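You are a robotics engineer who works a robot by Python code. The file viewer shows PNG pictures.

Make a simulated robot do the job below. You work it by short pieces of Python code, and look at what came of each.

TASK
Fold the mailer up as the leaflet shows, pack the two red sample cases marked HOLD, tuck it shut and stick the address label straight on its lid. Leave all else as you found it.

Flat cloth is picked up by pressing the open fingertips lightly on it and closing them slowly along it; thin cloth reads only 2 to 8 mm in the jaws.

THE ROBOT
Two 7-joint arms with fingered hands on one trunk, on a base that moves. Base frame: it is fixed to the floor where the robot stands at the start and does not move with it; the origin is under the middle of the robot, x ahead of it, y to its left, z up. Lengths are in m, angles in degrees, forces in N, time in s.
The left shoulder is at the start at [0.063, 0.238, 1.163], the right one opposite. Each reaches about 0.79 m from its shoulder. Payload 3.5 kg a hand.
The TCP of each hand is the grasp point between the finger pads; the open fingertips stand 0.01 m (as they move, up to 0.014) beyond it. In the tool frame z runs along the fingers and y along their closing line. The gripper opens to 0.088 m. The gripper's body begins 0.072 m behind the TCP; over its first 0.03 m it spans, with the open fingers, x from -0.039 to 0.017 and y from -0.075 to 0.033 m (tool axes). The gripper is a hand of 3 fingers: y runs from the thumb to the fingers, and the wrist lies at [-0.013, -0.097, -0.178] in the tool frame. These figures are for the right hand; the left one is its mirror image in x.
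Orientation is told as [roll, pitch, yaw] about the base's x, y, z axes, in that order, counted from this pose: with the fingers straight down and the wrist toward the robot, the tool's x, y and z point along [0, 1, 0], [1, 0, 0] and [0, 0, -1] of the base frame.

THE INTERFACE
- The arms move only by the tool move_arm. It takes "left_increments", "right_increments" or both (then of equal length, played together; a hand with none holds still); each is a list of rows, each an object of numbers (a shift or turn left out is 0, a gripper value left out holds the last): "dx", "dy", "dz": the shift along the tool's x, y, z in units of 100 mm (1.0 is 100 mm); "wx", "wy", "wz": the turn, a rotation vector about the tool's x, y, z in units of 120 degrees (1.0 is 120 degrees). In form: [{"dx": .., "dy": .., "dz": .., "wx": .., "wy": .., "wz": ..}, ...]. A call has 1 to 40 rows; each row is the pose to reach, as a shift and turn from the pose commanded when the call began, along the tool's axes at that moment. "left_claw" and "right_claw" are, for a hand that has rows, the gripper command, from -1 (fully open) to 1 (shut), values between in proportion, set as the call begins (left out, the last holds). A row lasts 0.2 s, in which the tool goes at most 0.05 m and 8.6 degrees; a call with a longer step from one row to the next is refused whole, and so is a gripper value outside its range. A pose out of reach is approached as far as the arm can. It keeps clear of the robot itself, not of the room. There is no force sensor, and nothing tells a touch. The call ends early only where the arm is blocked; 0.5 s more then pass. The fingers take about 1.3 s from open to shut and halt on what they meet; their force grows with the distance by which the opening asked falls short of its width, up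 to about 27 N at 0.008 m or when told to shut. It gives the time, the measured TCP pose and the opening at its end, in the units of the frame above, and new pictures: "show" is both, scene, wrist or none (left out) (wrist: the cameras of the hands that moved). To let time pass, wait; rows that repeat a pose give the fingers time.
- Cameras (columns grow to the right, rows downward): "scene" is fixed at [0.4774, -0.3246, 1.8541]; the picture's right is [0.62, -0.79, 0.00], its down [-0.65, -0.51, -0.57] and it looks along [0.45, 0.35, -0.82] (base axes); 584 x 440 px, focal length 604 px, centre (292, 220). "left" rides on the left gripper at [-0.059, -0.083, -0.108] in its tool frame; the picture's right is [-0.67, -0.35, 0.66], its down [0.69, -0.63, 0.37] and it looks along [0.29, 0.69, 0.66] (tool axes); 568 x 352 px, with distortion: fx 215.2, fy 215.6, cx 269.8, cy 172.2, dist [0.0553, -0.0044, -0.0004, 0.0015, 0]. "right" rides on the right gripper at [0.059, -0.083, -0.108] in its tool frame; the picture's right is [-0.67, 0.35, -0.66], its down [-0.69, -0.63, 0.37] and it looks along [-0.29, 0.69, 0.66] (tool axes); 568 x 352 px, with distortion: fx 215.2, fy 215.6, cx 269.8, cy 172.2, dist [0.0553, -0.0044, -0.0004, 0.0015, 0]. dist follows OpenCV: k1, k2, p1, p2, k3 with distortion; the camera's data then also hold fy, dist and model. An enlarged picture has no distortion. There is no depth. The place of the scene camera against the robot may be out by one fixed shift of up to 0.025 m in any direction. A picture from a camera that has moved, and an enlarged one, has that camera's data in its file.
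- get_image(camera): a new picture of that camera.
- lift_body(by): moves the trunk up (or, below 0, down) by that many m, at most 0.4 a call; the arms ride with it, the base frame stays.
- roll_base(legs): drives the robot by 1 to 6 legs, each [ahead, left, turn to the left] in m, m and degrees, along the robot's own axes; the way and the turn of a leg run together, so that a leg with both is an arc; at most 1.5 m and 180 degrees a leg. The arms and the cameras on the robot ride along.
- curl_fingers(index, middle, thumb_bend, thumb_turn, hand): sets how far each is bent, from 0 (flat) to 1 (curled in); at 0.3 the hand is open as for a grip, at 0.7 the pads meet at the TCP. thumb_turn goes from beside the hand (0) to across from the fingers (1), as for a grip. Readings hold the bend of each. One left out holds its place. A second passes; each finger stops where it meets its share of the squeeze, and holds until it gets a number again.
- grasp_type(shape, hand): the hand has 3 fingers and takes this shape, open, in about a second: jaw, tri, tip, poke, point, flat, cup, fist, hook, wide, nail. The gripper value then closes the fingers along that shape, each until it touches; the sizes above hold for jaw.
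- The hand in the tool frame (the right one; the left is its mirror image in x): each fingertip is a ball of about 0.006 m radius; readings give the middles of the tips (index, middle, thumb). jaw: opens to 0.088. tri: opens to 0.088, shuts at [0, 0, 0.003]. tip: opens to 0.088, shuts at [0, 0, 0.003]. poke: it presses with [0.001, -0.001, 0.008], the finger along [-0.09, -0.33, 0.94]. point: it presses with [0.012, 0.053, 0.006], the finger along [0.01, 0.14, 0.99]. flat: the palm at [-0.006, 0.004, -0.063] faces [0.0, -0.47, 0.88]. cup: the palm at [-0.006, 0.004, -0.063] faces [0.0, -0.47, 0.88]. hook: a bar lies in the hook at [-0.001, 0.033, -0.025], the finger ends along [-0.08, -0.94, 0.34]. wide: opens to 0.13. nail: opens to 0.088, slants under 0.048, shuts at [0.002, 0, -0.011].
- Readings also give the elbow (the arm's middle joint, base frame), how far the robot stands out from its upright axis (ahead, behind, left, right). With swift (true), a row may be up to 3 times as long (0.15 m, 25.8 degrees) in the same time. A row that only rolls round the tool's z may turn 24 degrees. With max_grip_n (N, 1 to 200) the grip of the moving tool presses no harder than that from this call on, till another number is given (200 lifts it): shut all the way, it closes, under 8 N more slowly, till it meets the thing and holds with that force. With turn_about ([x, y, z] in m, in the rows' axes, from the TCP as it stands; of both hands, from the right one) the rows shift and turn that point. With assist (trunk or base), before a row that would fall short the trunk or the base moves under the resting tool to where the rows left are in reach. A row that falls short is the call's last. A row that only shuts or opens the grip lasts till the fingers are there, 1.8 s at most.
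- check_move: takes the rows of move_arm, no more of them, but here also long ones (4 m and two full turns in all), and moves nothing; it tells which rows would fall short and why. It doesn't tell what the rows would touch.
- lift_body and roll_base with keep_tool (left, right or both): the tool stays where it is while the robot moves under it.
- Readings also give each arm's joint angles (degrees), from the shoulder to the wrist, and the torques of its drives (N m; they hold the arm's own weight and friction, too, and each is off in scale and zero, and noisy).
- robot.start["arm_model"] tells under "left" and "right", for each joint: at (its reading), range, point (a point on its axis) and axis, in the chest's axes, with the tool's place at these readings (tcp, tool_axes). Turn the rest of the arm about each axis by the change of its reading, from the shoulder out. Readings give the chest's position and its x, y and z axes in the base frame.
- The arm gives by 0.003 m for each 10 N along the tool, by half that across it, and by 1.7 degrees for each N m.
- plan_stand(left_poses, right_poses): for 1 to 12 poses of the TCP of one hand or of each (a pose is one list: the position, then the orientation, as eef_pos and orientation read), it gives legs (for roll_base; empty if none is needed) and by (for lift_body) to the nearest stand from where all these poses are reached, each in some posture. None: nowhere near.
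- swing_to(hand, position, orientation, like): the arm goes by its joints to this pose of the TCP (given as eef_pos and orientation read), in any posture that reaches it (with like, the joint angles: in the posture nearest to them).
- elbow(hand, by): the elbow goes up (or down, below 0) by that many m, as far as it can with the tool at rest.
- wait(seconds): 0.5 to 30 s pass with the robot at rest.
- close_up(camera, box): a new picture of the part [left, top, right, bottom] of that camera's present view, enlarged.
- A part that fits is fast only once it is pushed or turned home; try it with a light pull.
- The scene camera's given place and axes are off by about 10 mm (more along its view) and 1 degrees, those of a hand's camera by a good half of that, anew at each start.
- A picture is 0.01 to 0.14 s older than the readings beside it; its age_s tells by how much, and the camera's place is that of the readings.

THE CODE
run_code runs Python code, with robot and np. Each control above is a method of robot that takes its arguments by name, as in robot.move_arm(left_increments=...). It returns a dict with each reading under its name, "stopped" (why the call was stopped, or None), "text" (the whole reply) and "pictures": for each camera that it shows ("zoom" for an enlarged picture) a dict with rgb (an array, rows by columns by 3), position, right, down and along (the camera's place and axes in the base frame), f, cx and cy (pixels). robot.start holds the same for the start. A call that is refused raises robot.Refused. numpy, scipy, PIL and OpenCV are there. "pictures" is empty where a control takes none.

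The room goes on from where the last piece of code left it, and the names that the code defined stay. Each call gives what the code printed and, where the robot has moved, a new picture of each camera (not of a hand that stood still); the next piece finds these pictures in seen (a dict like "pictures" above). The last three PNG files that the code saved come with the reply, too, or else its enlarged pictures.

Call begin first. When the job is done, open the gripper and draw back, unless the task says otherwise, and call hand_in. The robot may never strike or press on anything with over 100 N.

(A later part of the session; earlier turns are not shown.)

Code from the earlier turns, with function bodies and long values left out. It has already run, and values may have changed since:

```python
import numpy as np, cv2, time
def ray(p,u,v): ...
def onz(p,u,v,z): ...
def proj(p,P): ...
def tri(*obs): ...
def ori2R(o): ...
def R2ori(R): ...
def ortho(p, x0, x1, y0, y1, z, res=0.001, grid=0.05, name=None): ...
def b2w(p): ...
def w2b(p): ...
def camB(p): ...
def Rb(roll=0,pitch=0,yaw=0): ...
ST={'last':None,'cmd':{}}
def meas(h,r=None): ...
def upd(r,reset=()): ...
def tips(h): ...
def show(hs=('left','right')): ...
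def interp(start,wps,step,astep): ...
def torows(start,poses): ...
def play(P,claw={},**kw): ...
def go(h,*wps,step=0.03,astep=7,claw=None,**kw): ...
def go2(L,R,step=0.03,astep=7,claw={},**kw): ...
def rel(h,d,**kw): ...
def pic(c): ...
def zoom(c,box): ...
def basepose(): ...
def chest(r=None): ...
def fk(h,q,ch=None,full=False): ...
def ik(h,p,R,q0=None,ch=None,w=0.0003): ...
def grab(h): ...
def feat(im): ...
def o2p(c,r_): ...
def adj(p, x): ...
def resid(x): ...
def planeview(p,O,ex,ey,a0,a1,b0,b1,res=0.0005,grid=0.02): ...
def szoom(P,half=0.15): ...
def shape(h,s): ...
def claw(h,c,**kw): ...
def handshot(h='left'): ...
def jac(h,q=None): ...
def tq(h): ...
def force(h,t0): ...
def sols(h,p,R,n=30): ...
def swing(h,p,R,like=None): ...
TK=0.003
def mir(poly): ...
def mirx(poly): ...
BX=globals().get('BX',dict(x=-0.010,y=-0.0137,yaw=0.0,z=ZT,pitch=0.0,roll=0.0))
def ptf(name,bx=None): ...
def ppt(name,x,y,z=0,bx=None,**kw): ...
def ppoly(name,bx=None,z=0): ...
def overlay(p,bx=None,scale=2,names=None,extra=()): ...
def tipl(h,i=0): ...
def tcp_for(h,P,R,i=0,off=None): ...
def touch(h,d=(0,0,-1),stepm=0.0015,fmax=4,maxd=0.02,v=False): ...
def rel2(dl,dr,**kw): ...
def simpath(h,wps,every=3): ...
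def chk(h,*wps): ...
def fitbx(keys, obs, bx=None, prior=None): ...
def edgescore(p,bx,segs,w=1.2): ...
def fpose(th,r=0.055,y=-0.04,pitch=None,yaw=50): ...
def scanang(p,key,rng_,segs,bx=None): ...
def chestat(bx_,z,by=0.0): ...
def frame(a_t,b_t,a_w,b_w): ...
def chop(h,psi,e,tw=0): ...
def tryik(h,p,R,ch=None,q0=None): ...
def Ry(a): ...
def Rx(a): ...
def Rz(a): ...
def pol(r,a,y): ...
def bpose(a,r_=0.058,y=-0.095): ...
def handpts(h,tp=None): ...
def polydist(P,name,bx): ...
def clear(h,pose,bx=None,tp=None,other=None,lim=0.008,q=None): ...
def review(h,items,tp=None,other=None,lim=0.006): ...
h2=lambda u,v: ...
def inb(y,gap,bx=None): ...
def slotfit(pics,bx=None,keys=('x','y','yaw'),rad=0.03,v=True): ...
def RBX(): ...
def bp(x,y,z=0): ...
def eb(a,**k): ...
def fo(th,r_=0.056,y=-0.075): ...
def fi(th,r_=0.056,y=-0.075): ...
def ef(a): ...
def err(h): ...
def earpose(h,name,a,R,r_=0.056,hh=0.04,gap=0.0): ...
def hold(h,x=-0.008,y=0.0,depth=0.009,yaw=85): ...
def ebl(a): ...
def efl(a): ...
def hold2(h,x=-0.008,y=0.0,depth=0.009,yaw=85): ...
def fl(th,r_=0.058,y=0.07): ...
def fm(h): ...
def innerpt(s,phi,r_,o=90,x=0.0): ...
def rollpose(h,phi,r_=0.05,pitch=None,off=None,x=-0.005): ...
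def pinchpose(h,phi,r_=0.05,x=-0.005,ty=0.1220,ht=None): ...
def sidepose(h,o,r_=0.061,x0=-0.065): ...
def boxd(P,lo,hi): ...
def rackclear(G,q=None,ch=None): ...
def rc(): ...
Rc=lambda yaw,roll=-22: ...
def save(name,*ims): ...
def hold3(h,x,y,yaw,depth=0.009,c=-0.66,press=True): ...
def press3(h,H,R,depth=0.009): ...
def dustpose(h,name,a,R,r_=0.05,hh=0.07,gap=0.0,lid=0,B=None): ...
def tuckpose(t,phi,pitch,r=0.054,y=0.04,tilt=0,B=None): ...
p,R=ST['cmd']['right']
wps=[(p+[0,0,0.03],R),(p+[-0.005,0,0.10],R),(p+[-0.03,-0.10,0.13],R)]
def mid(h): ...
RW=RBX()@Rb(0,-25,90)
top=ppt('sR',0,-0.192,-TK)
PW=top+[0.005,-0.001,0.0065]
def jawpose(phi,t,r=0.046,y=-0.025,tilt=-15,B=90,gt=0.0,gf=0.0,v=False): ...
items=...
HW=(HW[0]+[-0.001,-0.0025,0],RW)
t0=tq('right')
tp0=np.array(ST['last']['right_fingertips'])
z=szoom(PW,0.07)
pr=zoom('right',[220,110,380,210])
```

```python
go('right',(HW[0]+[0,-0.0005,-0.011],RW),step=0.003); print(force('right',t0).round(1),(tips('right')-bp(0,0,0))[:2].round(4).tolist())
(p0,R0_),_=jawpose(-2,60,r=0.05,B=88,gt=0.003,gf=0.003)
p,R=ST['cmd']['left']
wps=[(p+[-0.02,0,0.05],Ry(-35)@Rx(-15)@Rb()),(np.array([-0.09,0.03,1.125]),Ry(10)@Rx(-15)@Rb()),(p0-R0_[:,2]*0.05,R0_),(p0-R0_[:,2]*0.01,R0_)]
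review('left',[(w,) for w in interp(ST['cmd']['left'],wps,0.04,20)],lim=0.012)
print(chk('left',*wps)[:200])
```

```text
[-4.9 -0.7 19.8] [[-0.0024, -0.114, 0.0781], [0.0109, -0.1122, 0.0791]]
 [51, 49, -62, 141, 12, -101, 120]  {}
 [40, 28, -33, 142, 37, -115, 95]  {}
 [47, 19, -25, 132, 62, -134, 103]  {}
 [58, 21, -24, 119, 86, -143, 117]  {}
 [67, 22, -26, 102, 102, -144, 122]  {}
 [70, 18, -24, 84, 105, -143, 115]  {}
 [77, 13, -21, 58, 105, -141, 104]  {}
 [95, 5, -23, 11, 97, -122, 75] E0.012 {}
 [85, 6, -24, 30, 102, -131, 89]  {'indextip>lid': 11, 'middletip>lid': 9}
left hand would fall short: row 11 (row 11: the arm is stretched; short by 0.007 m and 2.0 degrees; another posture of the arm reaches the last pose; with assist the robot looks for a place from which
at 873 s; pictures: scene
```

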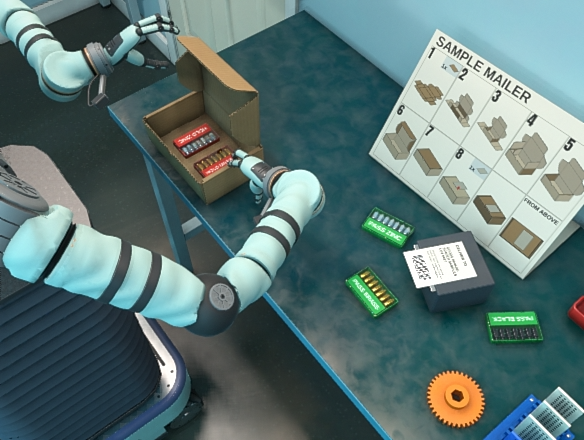

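```python
(p0,R0_),_=jawpose(-2,60,r=0.054,B=88,gt=0.009,gf=0.003,v=True,tilt=-20)
p,R=ST['cmd']['left']
wps=[(p+[0.0,0,0.035],Ry(-45)@Rx(-18)@Rb()),(np.array([-0.085,0.03,1.115]),Ry(-10)@Rx(-20)@Rb()),(np.array([-0.06,0.005,1.09]),Ry(28)@Rx(-20)@Rb()),(p0+[0.003,0,0.028],R0_),(p0,R0_)]
print(p,p0)
review('left',[(w,) for w in interp(ST['cmd']['left'],wps,0.025,15)],lim=0.012)
print(chk('left',*wps)[:200])
```

```text
s 0.011 pitch 49
[-0.1202  0.0748  1.0707] [-0.0442 -0.0034  1.034 ]
 [51, 50, -66, 137, 0, -95, 122]  {}
 [55, 52, -60, 140, 19, -96, 121]  {}
 [61, 49, -55, 135, 39, -99, 120]  {}
 [67, 47, -52, 128, 57, -99, 119]  {}
 [72, 45, -51, 118, 73, -99, 116]  {}
 [76, 42, -50, 107, 87, -100, 113]  {}
 [79, 38, -50, 94, 100, -102, 108]  {}
 [82, 32, -51, 79, 112, -107, 104]  {}
 [84, 27, -51, 64, 120, -112, 100]  {}
 [87, 18, -50, 42, 127, -119, 94]  {'middletip>lid': 11, 'middletip>tuck': 11}
 [85, 18, -51, 43, 126, -118, 93]  {'indextip>lid': 6, 'middletip>lid': 2, 'indextip>tuck': 6, 'middletip>tuck': 3}
 [84, 18, -51, 44, 124, -116, 92]  {'indextip>lid': 4, 'middletip>lid': 1, 'indextip>tuck': 9, 'middletip>tuck': 10, 'thumbtip>tuck': 9}
every row is in reach
left fingertips at the last pose, as now bent (base frame): [[1.146, 0.334, 1.005], [1.147, 0.347, 1.002], [1.1, 0.35, 1.058]]
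at 873 s; pictures: scene
```

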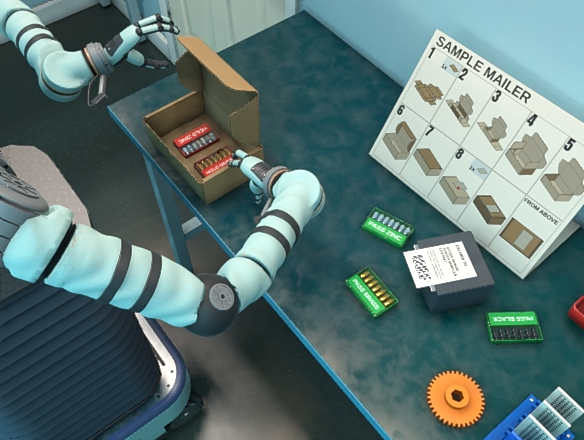

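```python
go('left',*wps[:-1],step=0.02); go('left',wps[-1],step=0.008); show(); print(force('right',t0).round(1))
z=szoom(bp(0.03,0,0.14),0.22); save('a.png',overlay(z,scale=2,names=['lid','tuck','dR','dL','F','sR'],extra=list(tips('left'))))
pl=pic('left');save('b.png',overlay(pl,scale=2,names=['lid','tuck','dR','dL','oL','F']))
```

```text
left p [-0.0446 -0.004   1.0318] ori [-19.7  47.8   0.3] err mm [-0.4 -0.6 -2.2] deg 0.2 w 0.059 q [84.3, 19.9, -53.1, 47.2, 126.1, -114.8, 93.9] elb [-0.226  0.233  1.189]
right p [-0.1133 -0.1367  0.8628] ori [ -0.4 -26.7  90.2] err mm [-0.4  0.8  9. ] deg 1.7 w 0.0785 q [37.7, 43.8, -40.6, 76.6, 139.7, -72.7, -65.4] elb [-0.362 -0.412  1.037]
[-5.3  2.  21.2]
at 879 s; pictures: scene, left, a.png, b.png
```

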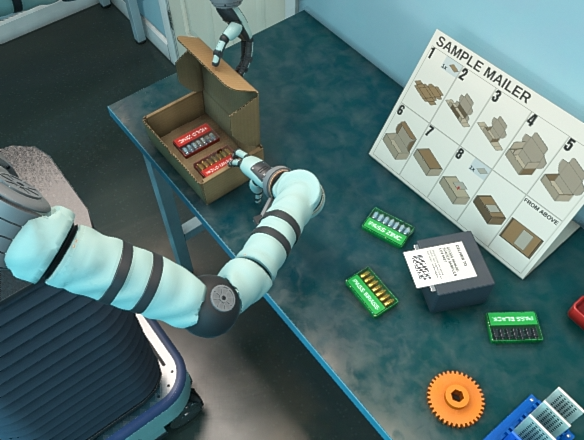

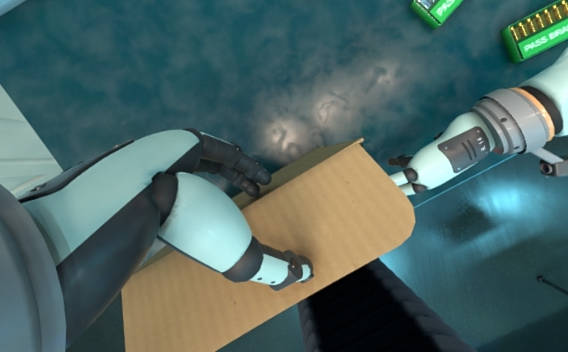

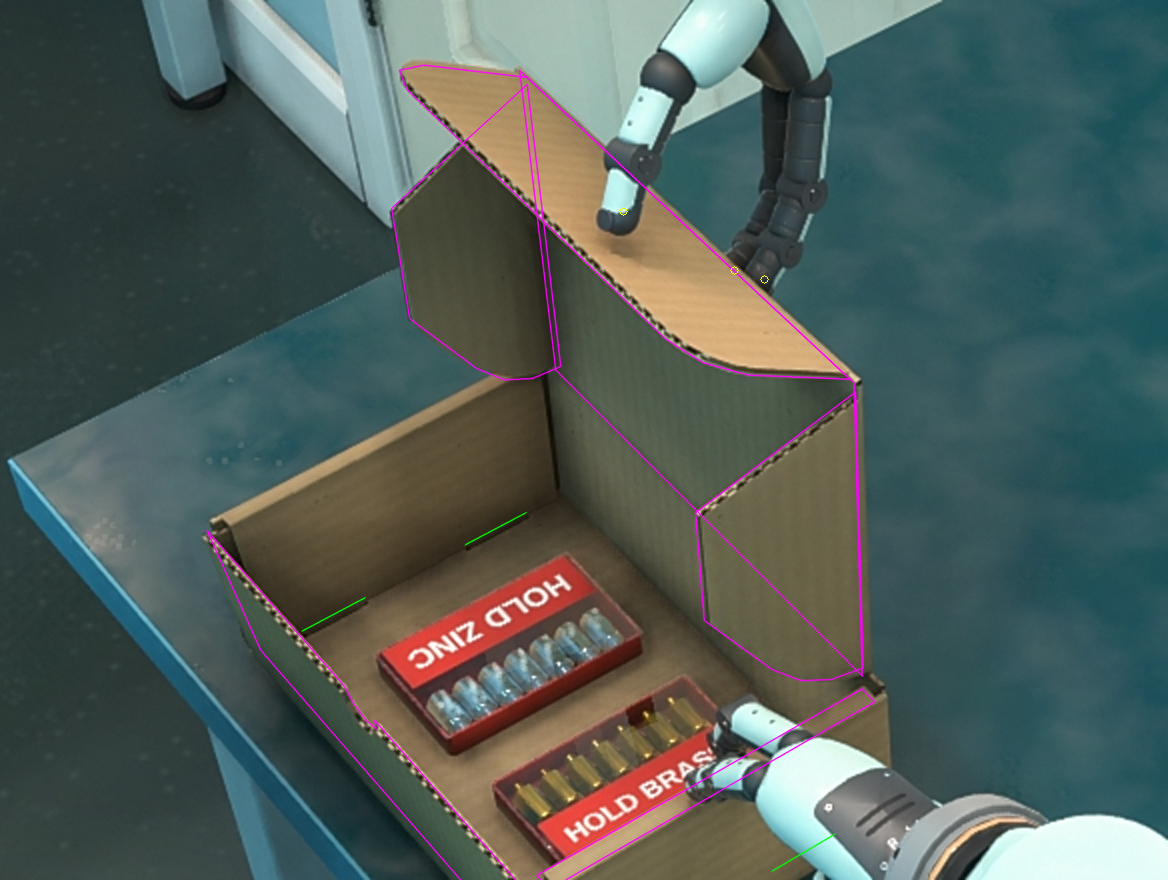

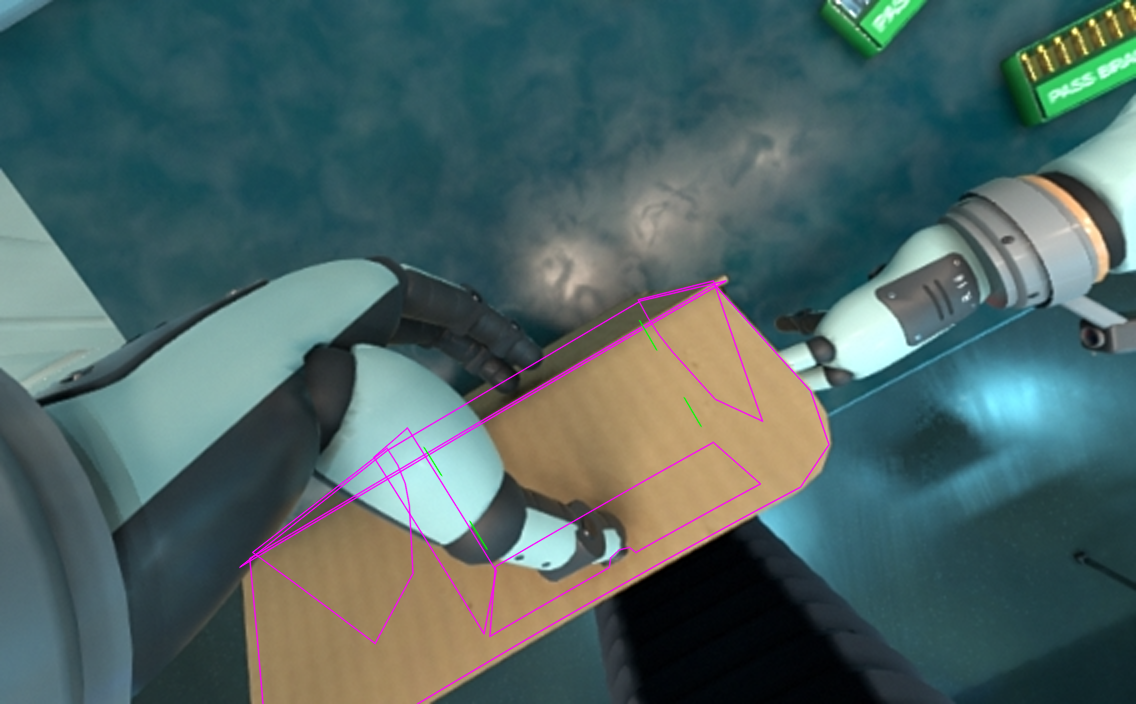

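```python
items=[jawpose(ph,t,r=r,B=B,tilt=tl,gt=g) for ph,t,r,B,tl,g in((2,60,0.051,88.5,-20,0.002),(12,61,0.05,90,-18,0),(24,65,0.05,91,-16,0),(35,72,0.049,91.5,-15,0))]
go('left',*[i[0] for i in items],step=0.007,astep=4); show(('left',)); print(force('right',t0).round(1))
b=dict(BX,**items[-1][1])
z=szoom(bp(0.0,0,0.11),0.2); save('a.png',overlay(z,b,scale=2,names=['lid','tuck','dR','dL','F','sR','sL'],extra=list(tips('left'))))
pr=pic('right');save('b.png',overlay(pr,b,scale=2,names=['lid','tuck','dR','dL','oR','F']))
```

```text
left p [-0.1385 -0.0038  0.98  ] ori [-15.    8.5   0.1] err mm [-0.7 -0.2 -0.9] deg 0.2 w 0.058 q [67.0, 35.5, -61.5, 113.1, 76.8, -101.6, 122.4] elb [-0.259  0.338  1.123]
[-5.2  2.1 21.4]
at 883 s; pictures: scene, left, a.png, b.png
```

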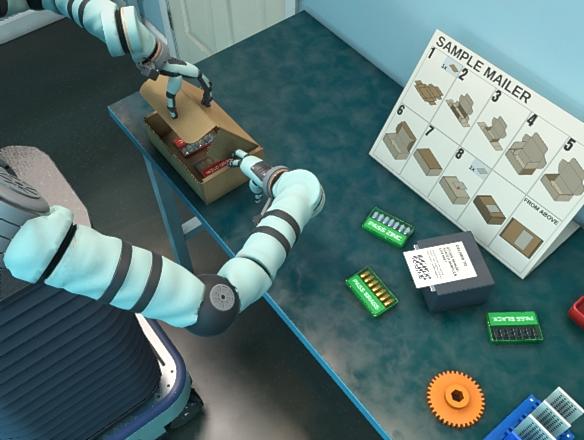

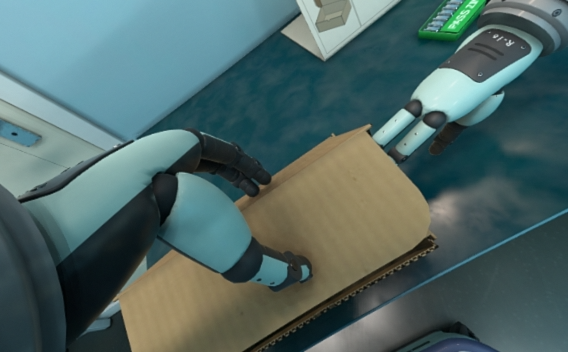

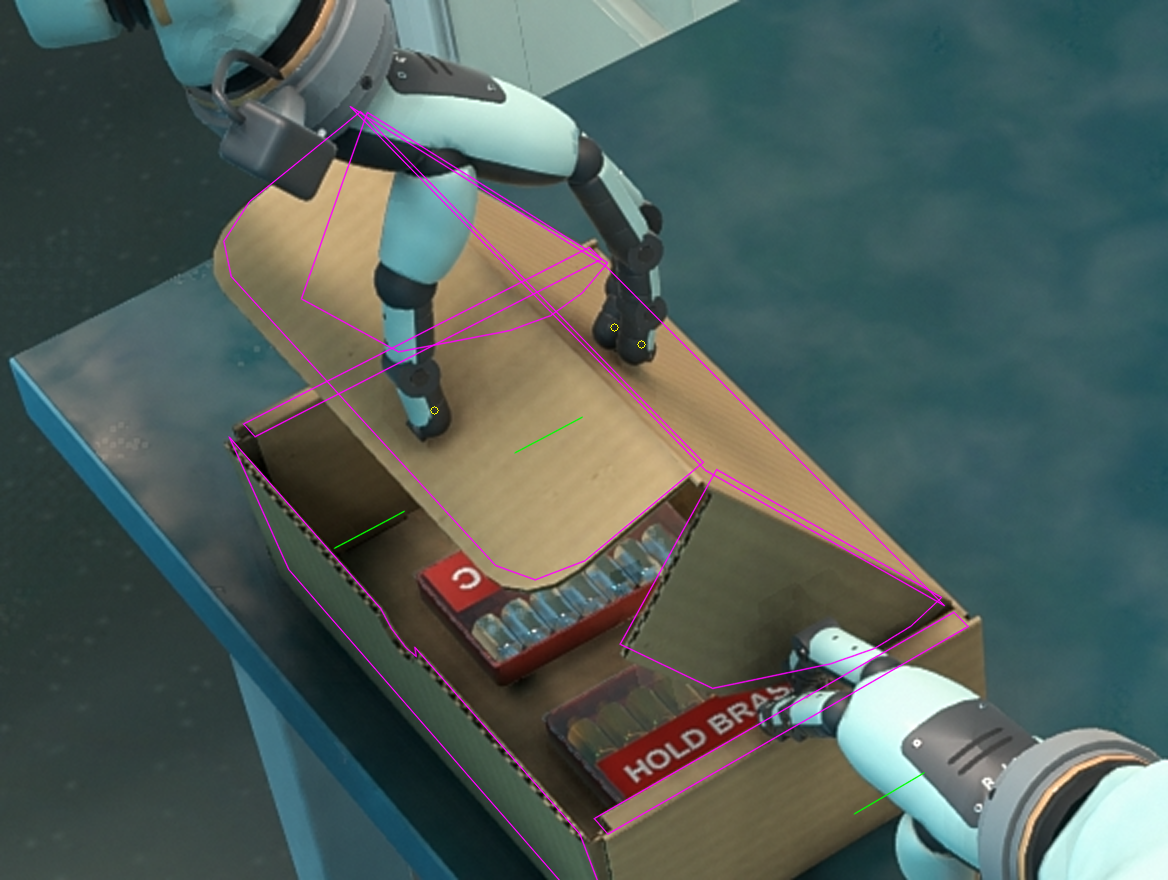

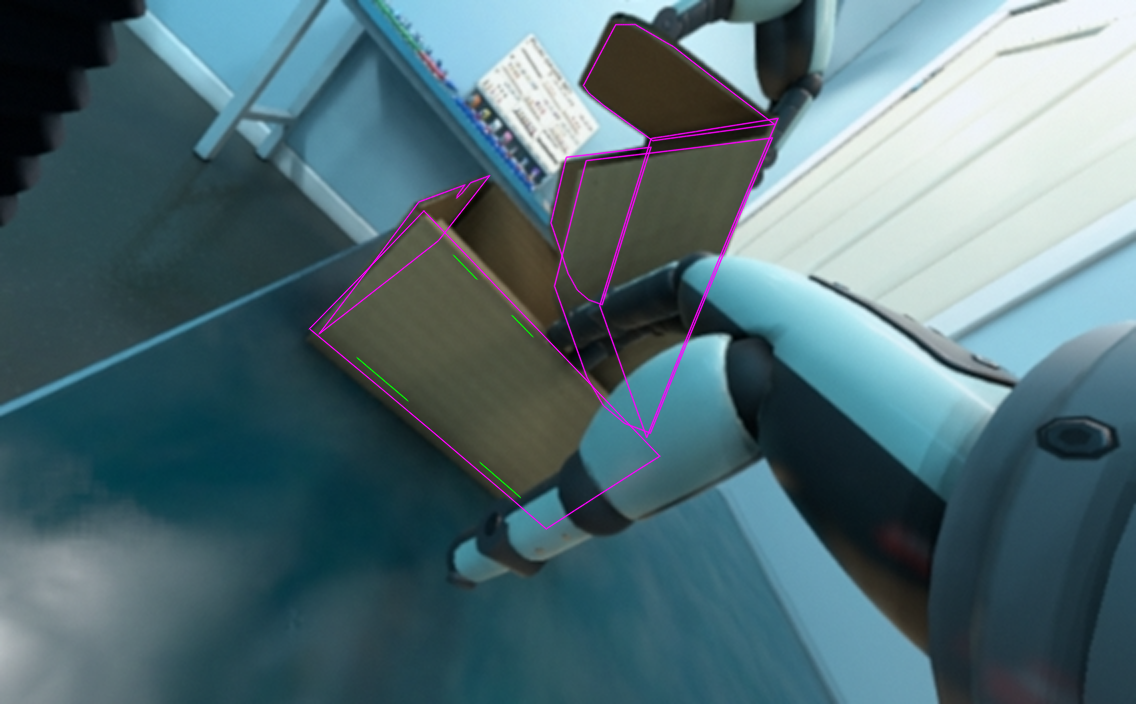

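```python
items=[jawpose(ph,t,r=r,B=B) for ph,t,r,B in((41,81,0.048,91.5),(46,91,0.047,91.5),(51,101,0.046,91))]
go('left',*[i[0] for i in items],step=0.005,astep=4); show(('left',)); print(force('right',t0).round(1))
b=dict(BX,**items[-1][1])
z=szoom(bp(-0.02,0,0.09),0.17); save('a.png',overlay(z,b,scale=2,names=['lid','tuck','dR','F','sR','sL'],extra=list(tips('left'))))
pr=zoom('right',[170,20,370,145]);save('b.png',overlay(pr,b,scale=2,names=['lid','tuck','dR','dL','oR','F']))
pl=pic('left');save('c.png',overlay(pl,b,scale=2,names=['lid','tuck','F']))
```

```text
left p [-0.1477 -0.002   0.9341] ori [-14.9 -10.2  -0.4] err mm [-1.4  1.5 -1.4] deg 0.5 w 0.0593 q [57.5, 34.1, -70.6, 120.1, 43.7, -100.1, 127.9] elb [-0.284  0.343  1.074]
[-5.3  0.5 21.9]
at 886 s; pictures: scene, left, a.png, b.png, c.png
```

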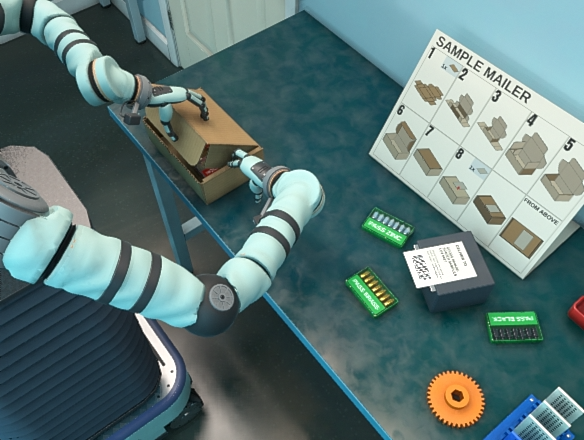

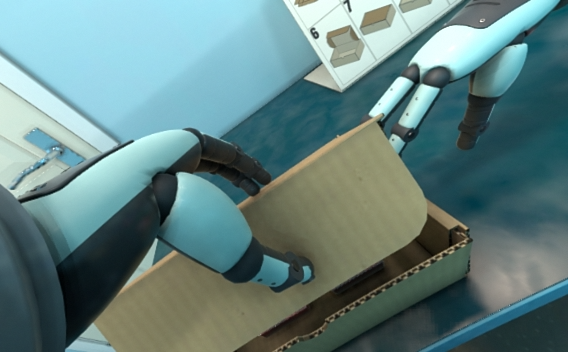

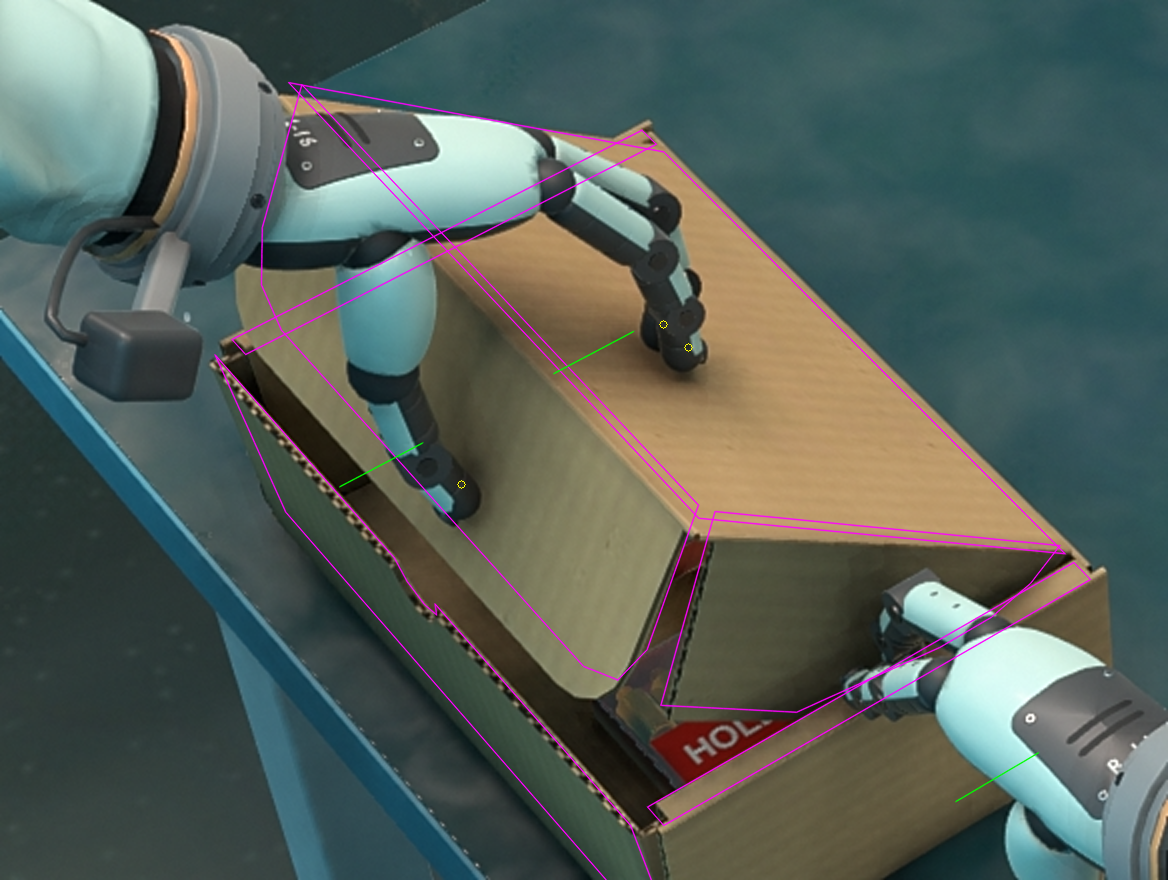

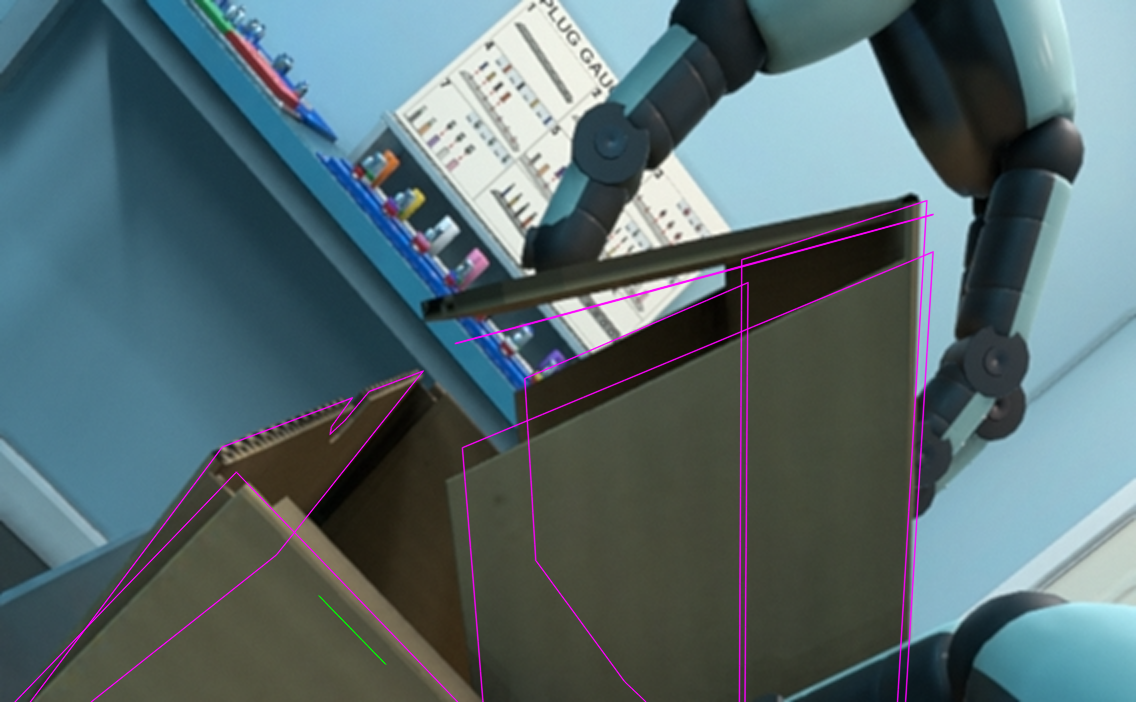

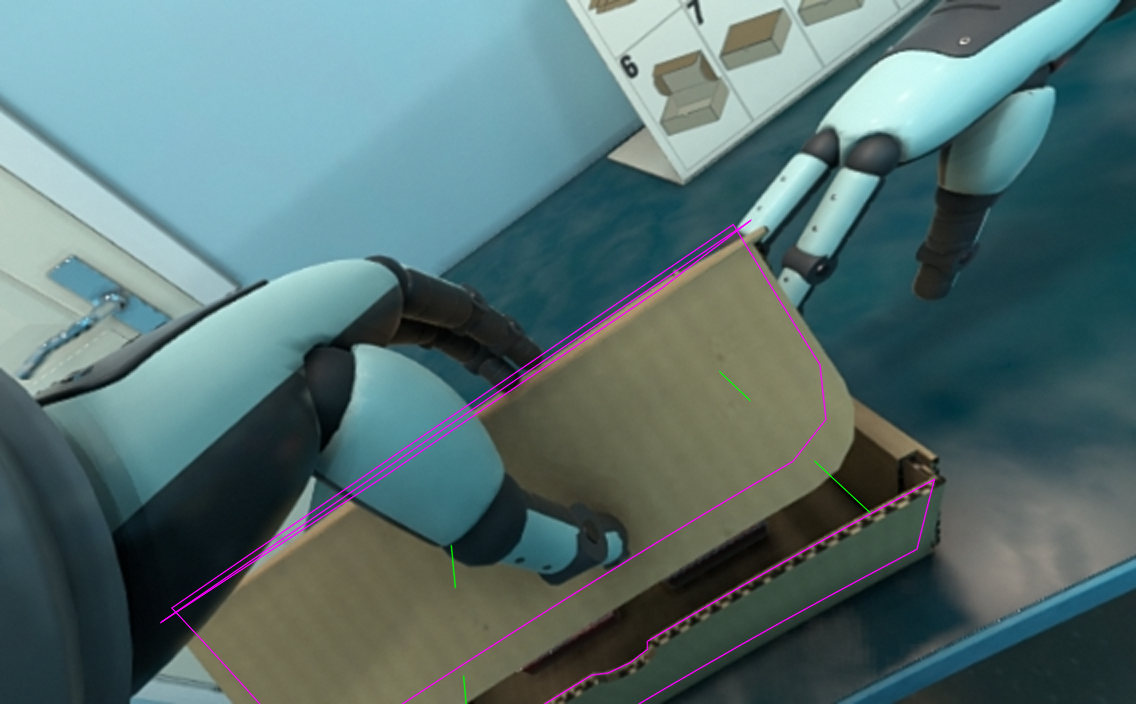

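```python
f=fitbx(['lid','tuck','B'],[(z,'lid',(0.291,-0.104,-0.0015),h2(700,534)),(z,'dR',(0.263,-0.169,-0.0015),h2(670,722)),(z,'tuck',(0.359,-0.08,-0.0015),h2(575,695)),(pr,'tuck',(0.359,-0.08,-0.0015),h2(428,310)),(pr,'lid',(0.291,-0.104,-0.0015),h2(914,203)),(pl,'tuck',(0.359,-0.08,-0.0015),h2(826,482)),(z,'B',(0.147,-0.104,-0.0015),h2(1066,552))],bx=b)
b.update(f)
def report(b):
    H0=ppt('B',0.147,0,-TK/2,bx=b); T=ppt('tuck',0.359,0,-TK,bx=b); W=ppt('F',-0.147,0.03,0,bx=b)
    print('H0',(H0-bp(0,0,0)).round(4),'tip',(T-bp(0,0,0)).round(4),'wall',(W-bp(0,0,0)).round(4),'radius tip %.4f wall %.4f'%(np.linalg.norm((T-H0)[[0,2]]),np.linalg.norm((W-H0)[[0,2]])))
report(b)
R_,t_=ptf('tuck',b); print('thumb on tuck',(tips('left')[2]-t_)@R_-[0.291,0,0])
R_,t_=ptf('lid',b); print('fingers on lid',(tips('left')[:2]-t_)@R_-[0.291,0,0])
save('b.png',overlay(pr,b,scale=2,names=['lid','tuck','dR','dL','oR','F']))
```

```text
{'lid': 52.0577, 'tuck': 96.1849, 'B': 90.6107} res [-2.2 -4.3 -2.7 -2.2 -6.3 -7.8 -3.6  0.7 -3.1  1.  -7.5 -0.9  1.2 -1.9]
H0 [0.0734 0.     0.0713] tip [-0.0775  0.      0.1012] wall [-0.0797  0.03    0.0718] radius tip 0.1539 wall 0.1531
thumb on tuck [ 0.0441 -0.0235 -0.0073]
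fingers on lid [[-0.0481 -0.0296 -0.0105]
 [-0.051  -0.015  -0.0083]]
at 886 s; pictures: b.png
```

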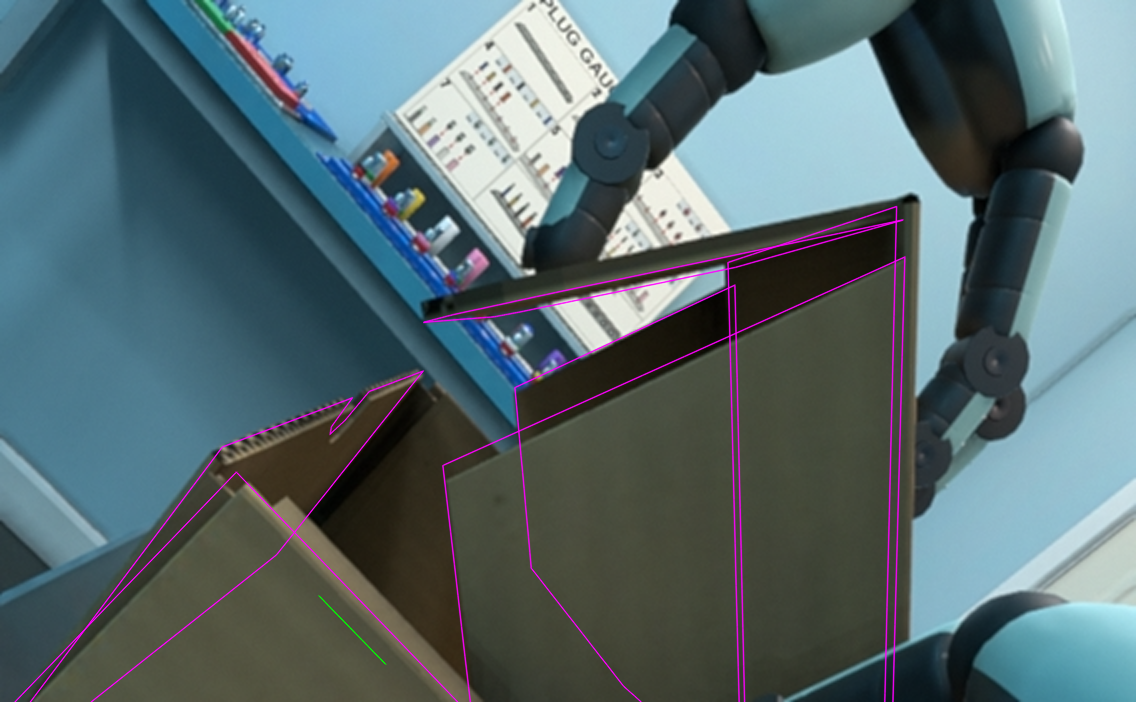

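```python
items=[jawpose(ph,t,r=r,B=B) for ph,t,r,B in((54,106,0.045,90.6),(59,106,0.045,90.6))]
go('left',*[i[0] for i in items],step=0.004,astep=4); show(('left',))
b=dict(BX,lid=59.7,tuck=101,B=90.6); report(b)
z=szoom(bp(-0.06,-0.02,0.08),0.12); save('a.png',overlay(z,b,scale=2,names=['tuck','F'],extra=list(tips('left'))))
pr=zoom('right',[180,45,310,126]);save('b.png',overlay(pr,b,scale=2,names=['tuck','F']))
pl=pic('left');save('c.png',overlay(pl,b,scale=2,names=['tuck','F']))
```

```text
left p [-0.1513 -0.0025  0.9177] ori [-15.  -16.4  -0.2] err mm [-2.5  0.8 -0.5] deg 0.5 w 0.0634 q [54.1, 33.2, -74.5, 120.0, 31.6, -99.4, 129.7] elb [-0.295  0.344  1.056]
H0 [0.0734 0.     0.0713] tip [-0.0749  0.      0.0787] wall [-0.0797  0.03    0.0718] radius tip 0.1485 wall 0.1531
at 888 s; pictures: scene, left, a.png, b.png, c.png
```

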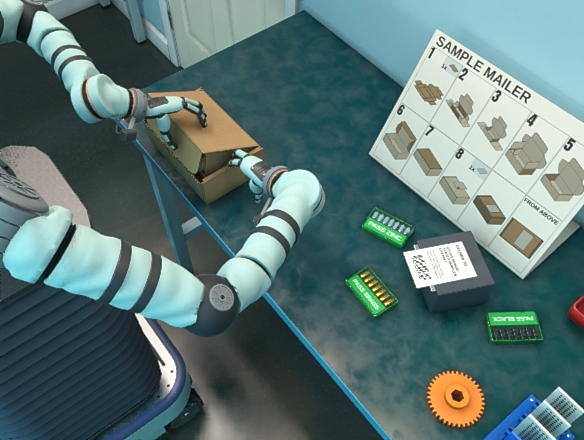

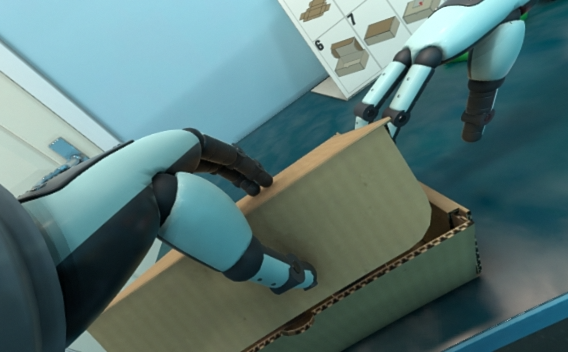

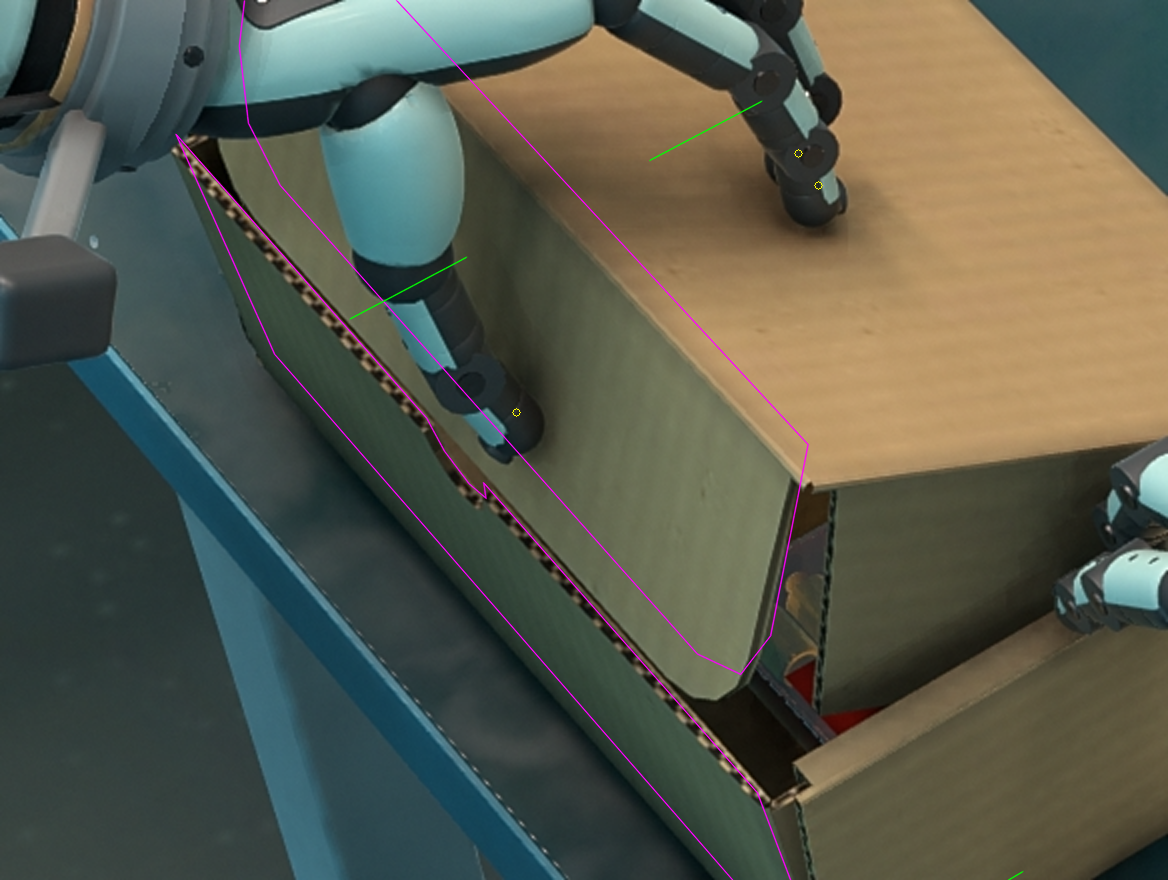

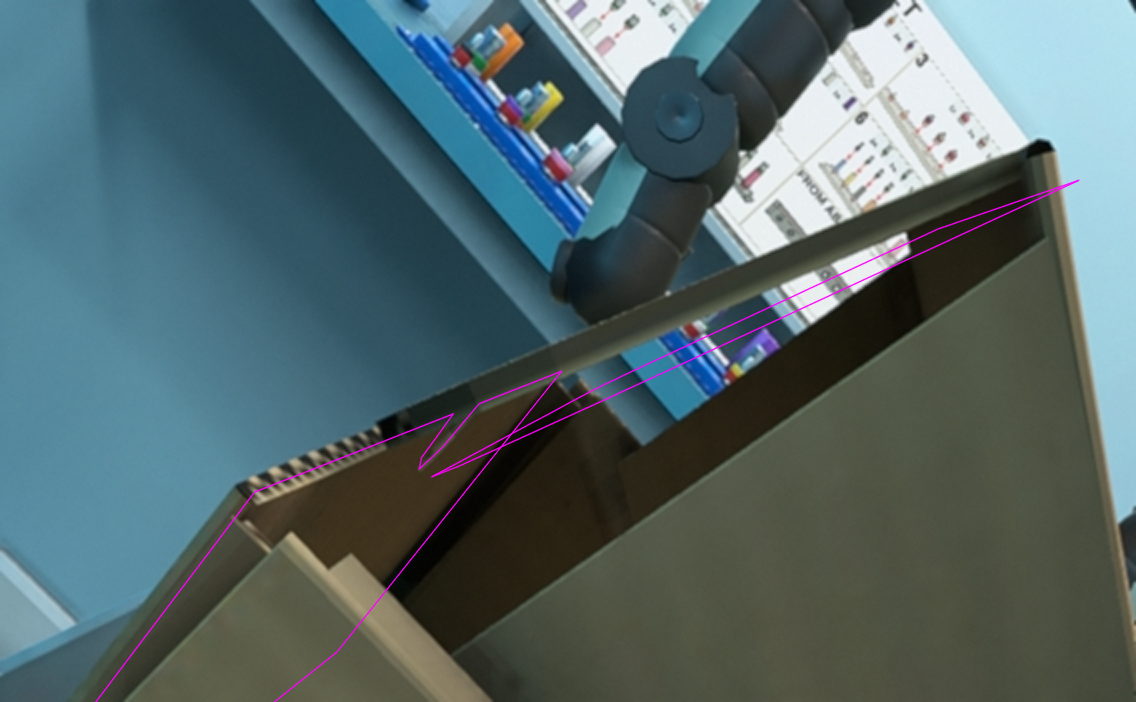

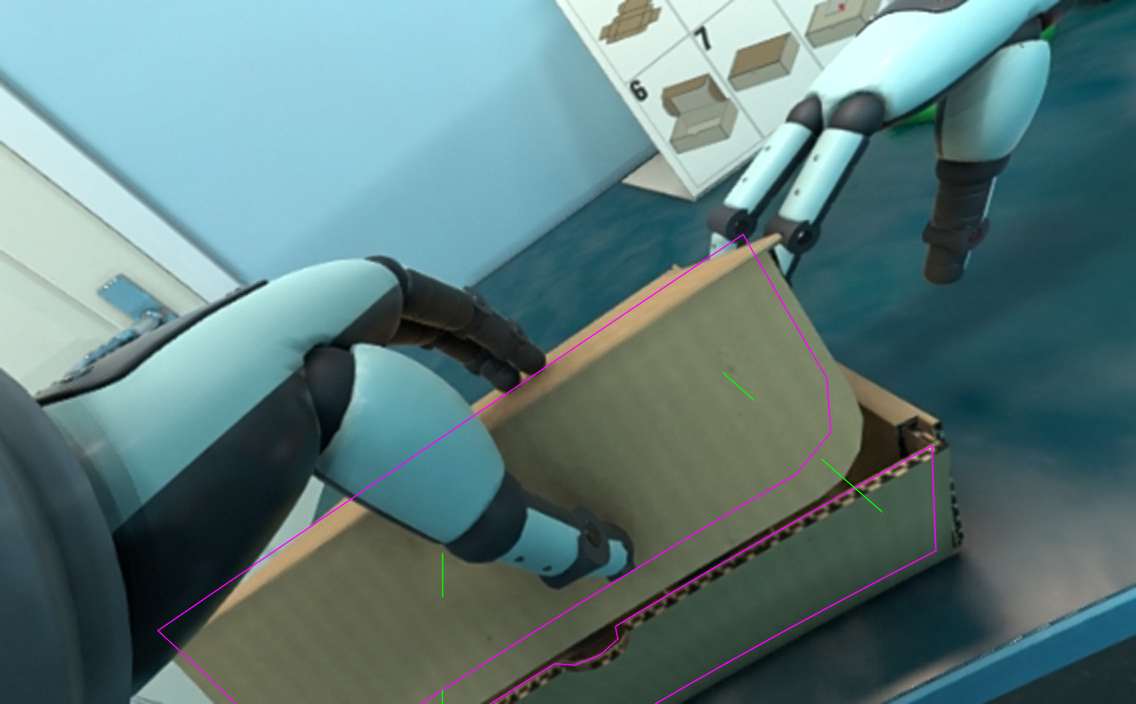

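```python
f=fitbx(['lid','tuck','B'],[(z,'lid',(0.291,-0.104,-0.0015),h2(808,486)),(z,'tuck',(0.359,-0.08,-0.003),h2(690,697)),(pr,'tuck',(0.359,-0.08,-0.0015),h2(386,430)),(pr,'lid',(0.291,-0.104,-0.0015),h2(1043,152)),(pl,'tuck',(0.359,-0.08,-0.003),h2(826,497)),(pl,'lid',(0.291,-0.104,-0.0015),h2(780,237))],bx=b)
b.update(f); report(b)
X,res=tri((z,*h2(690,697)),(pr,*h2(380,422)),(pl,*h2(826,497))); print('tip corner',(X-bp(0,0,0)).round(4),res)
X,res=tri((z,*h2(768,800)),(pr,*h2(250,492)),(pl,*h2(936,450))); print('wall corner',(X-bp(0,0,0)).round(4),res)
R_,t_=ptf('tuck',b); print('thumb on tuck',(tips('left')[2]-t_)@R_-[0.291,0,0])
R_,t_=ptf('lid',b); print('fingers on lid',(tips('left')[:2]-t_)@R_-[0.291,0,0]); print(ST['last']['left_fingertips'])
save('b.png',overlay(pr,b,scale=2,names=['lid','tuck','dR','F']))
```

```text
{'lid': 59.5934, 'tuck': 98.2762, 'B': 91.7695} res [ -3.9  -6.8 -12.5 -11.5  -2.8   4.2  -3.7   0.8  -4.6  -1.1  -6.1  -0.8]
H0 [0.072  0.     0.0713] tip [-0.0795  0.      0.077 ] wall [-0.0797  0.03    0.0718] radius tip 0.1516 wall 0.1516
tip corner [-0.0789 -0.0836  0.0759] [0.0029053639028223627, 0.002459350293149125, 0.0022898065377244437]
wall corner [-0.0796 -0.113   0.0707] [0.001367561223074669, 0.0010480158402958655, 0.0011805839397130515]
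thumb on tuck [ 0.0439 -0.0245 -0.0069]
fingers on lid [[-0.0524 -0.0293 -0.0108]
 [-0.0571 -0.0163 -0.0091]]
[[-0.005, 0.0332, 0.0032], [0.0088, 0.0353, 0.0042], [-0.0002, -0.041, 0.0034]]
at 888 s; pictures: b.png
```

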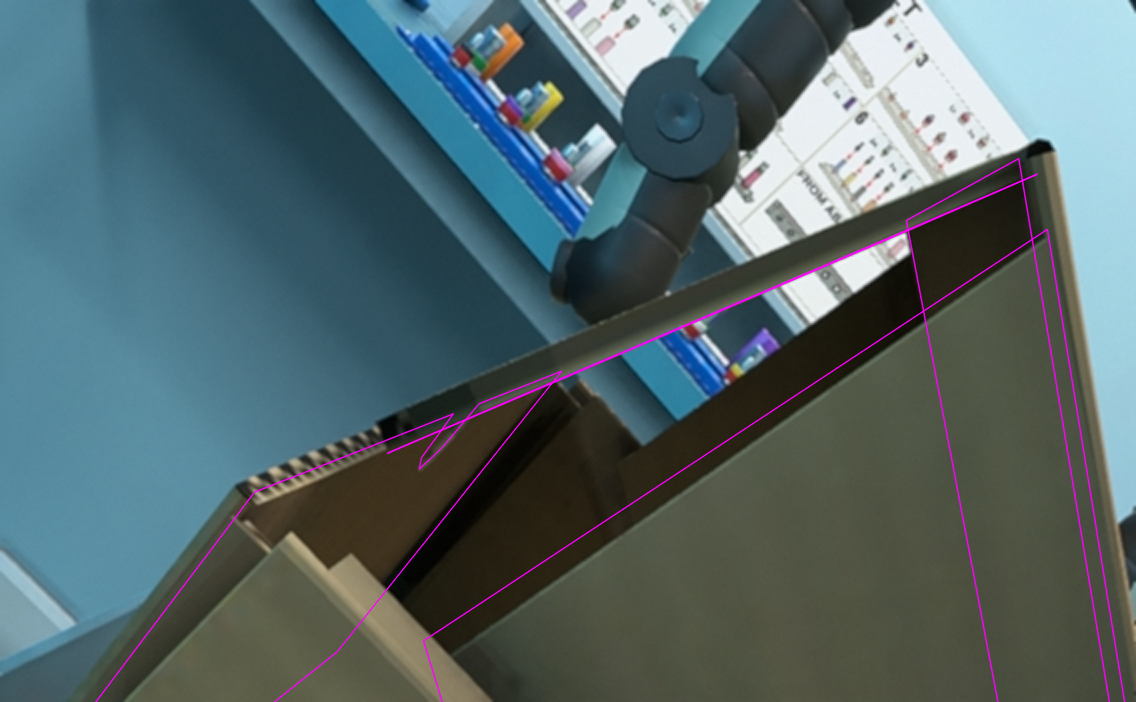

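```python
rel('left',[0.0042,0,-0.0018],step=0.002); show(('left',)); print(ST['last']['left_fingertips'])
z=szoom(bp(-0.06,-0.02,0.08),0.12); save('a.png',overlay(z,b,scale=2,names=['tuck','F'],extra=list(tips('left'))))
pr=zoom('right',[180,45,310,126]);save('b.png',overlay(pr,b,scale=2,names=['tuck','F']))
pl=pic('left');save('c.png',overlay(pl,b,scale=2,names=['tuck','F']))
```

```text
left p [-0.1463 -0.0029  0.9154] ori [-15.  -16.5  -0.2] err mm [-1.7  0.4 -1. ] deg 0.4 w 0.0597 q [55.0, 33.3, -75.3, 118.9, 31.2, -98.0, 130.0] elb [-0.291  0.344  1.059]
[[-0.0046, 0.0317, 0.0032], [0.0091, 0.0357, 0.0029], [0.0003, -0.0405, 0.0025]]
at 889 s; pictures: scene, left, a.png, b.png, c.png
```

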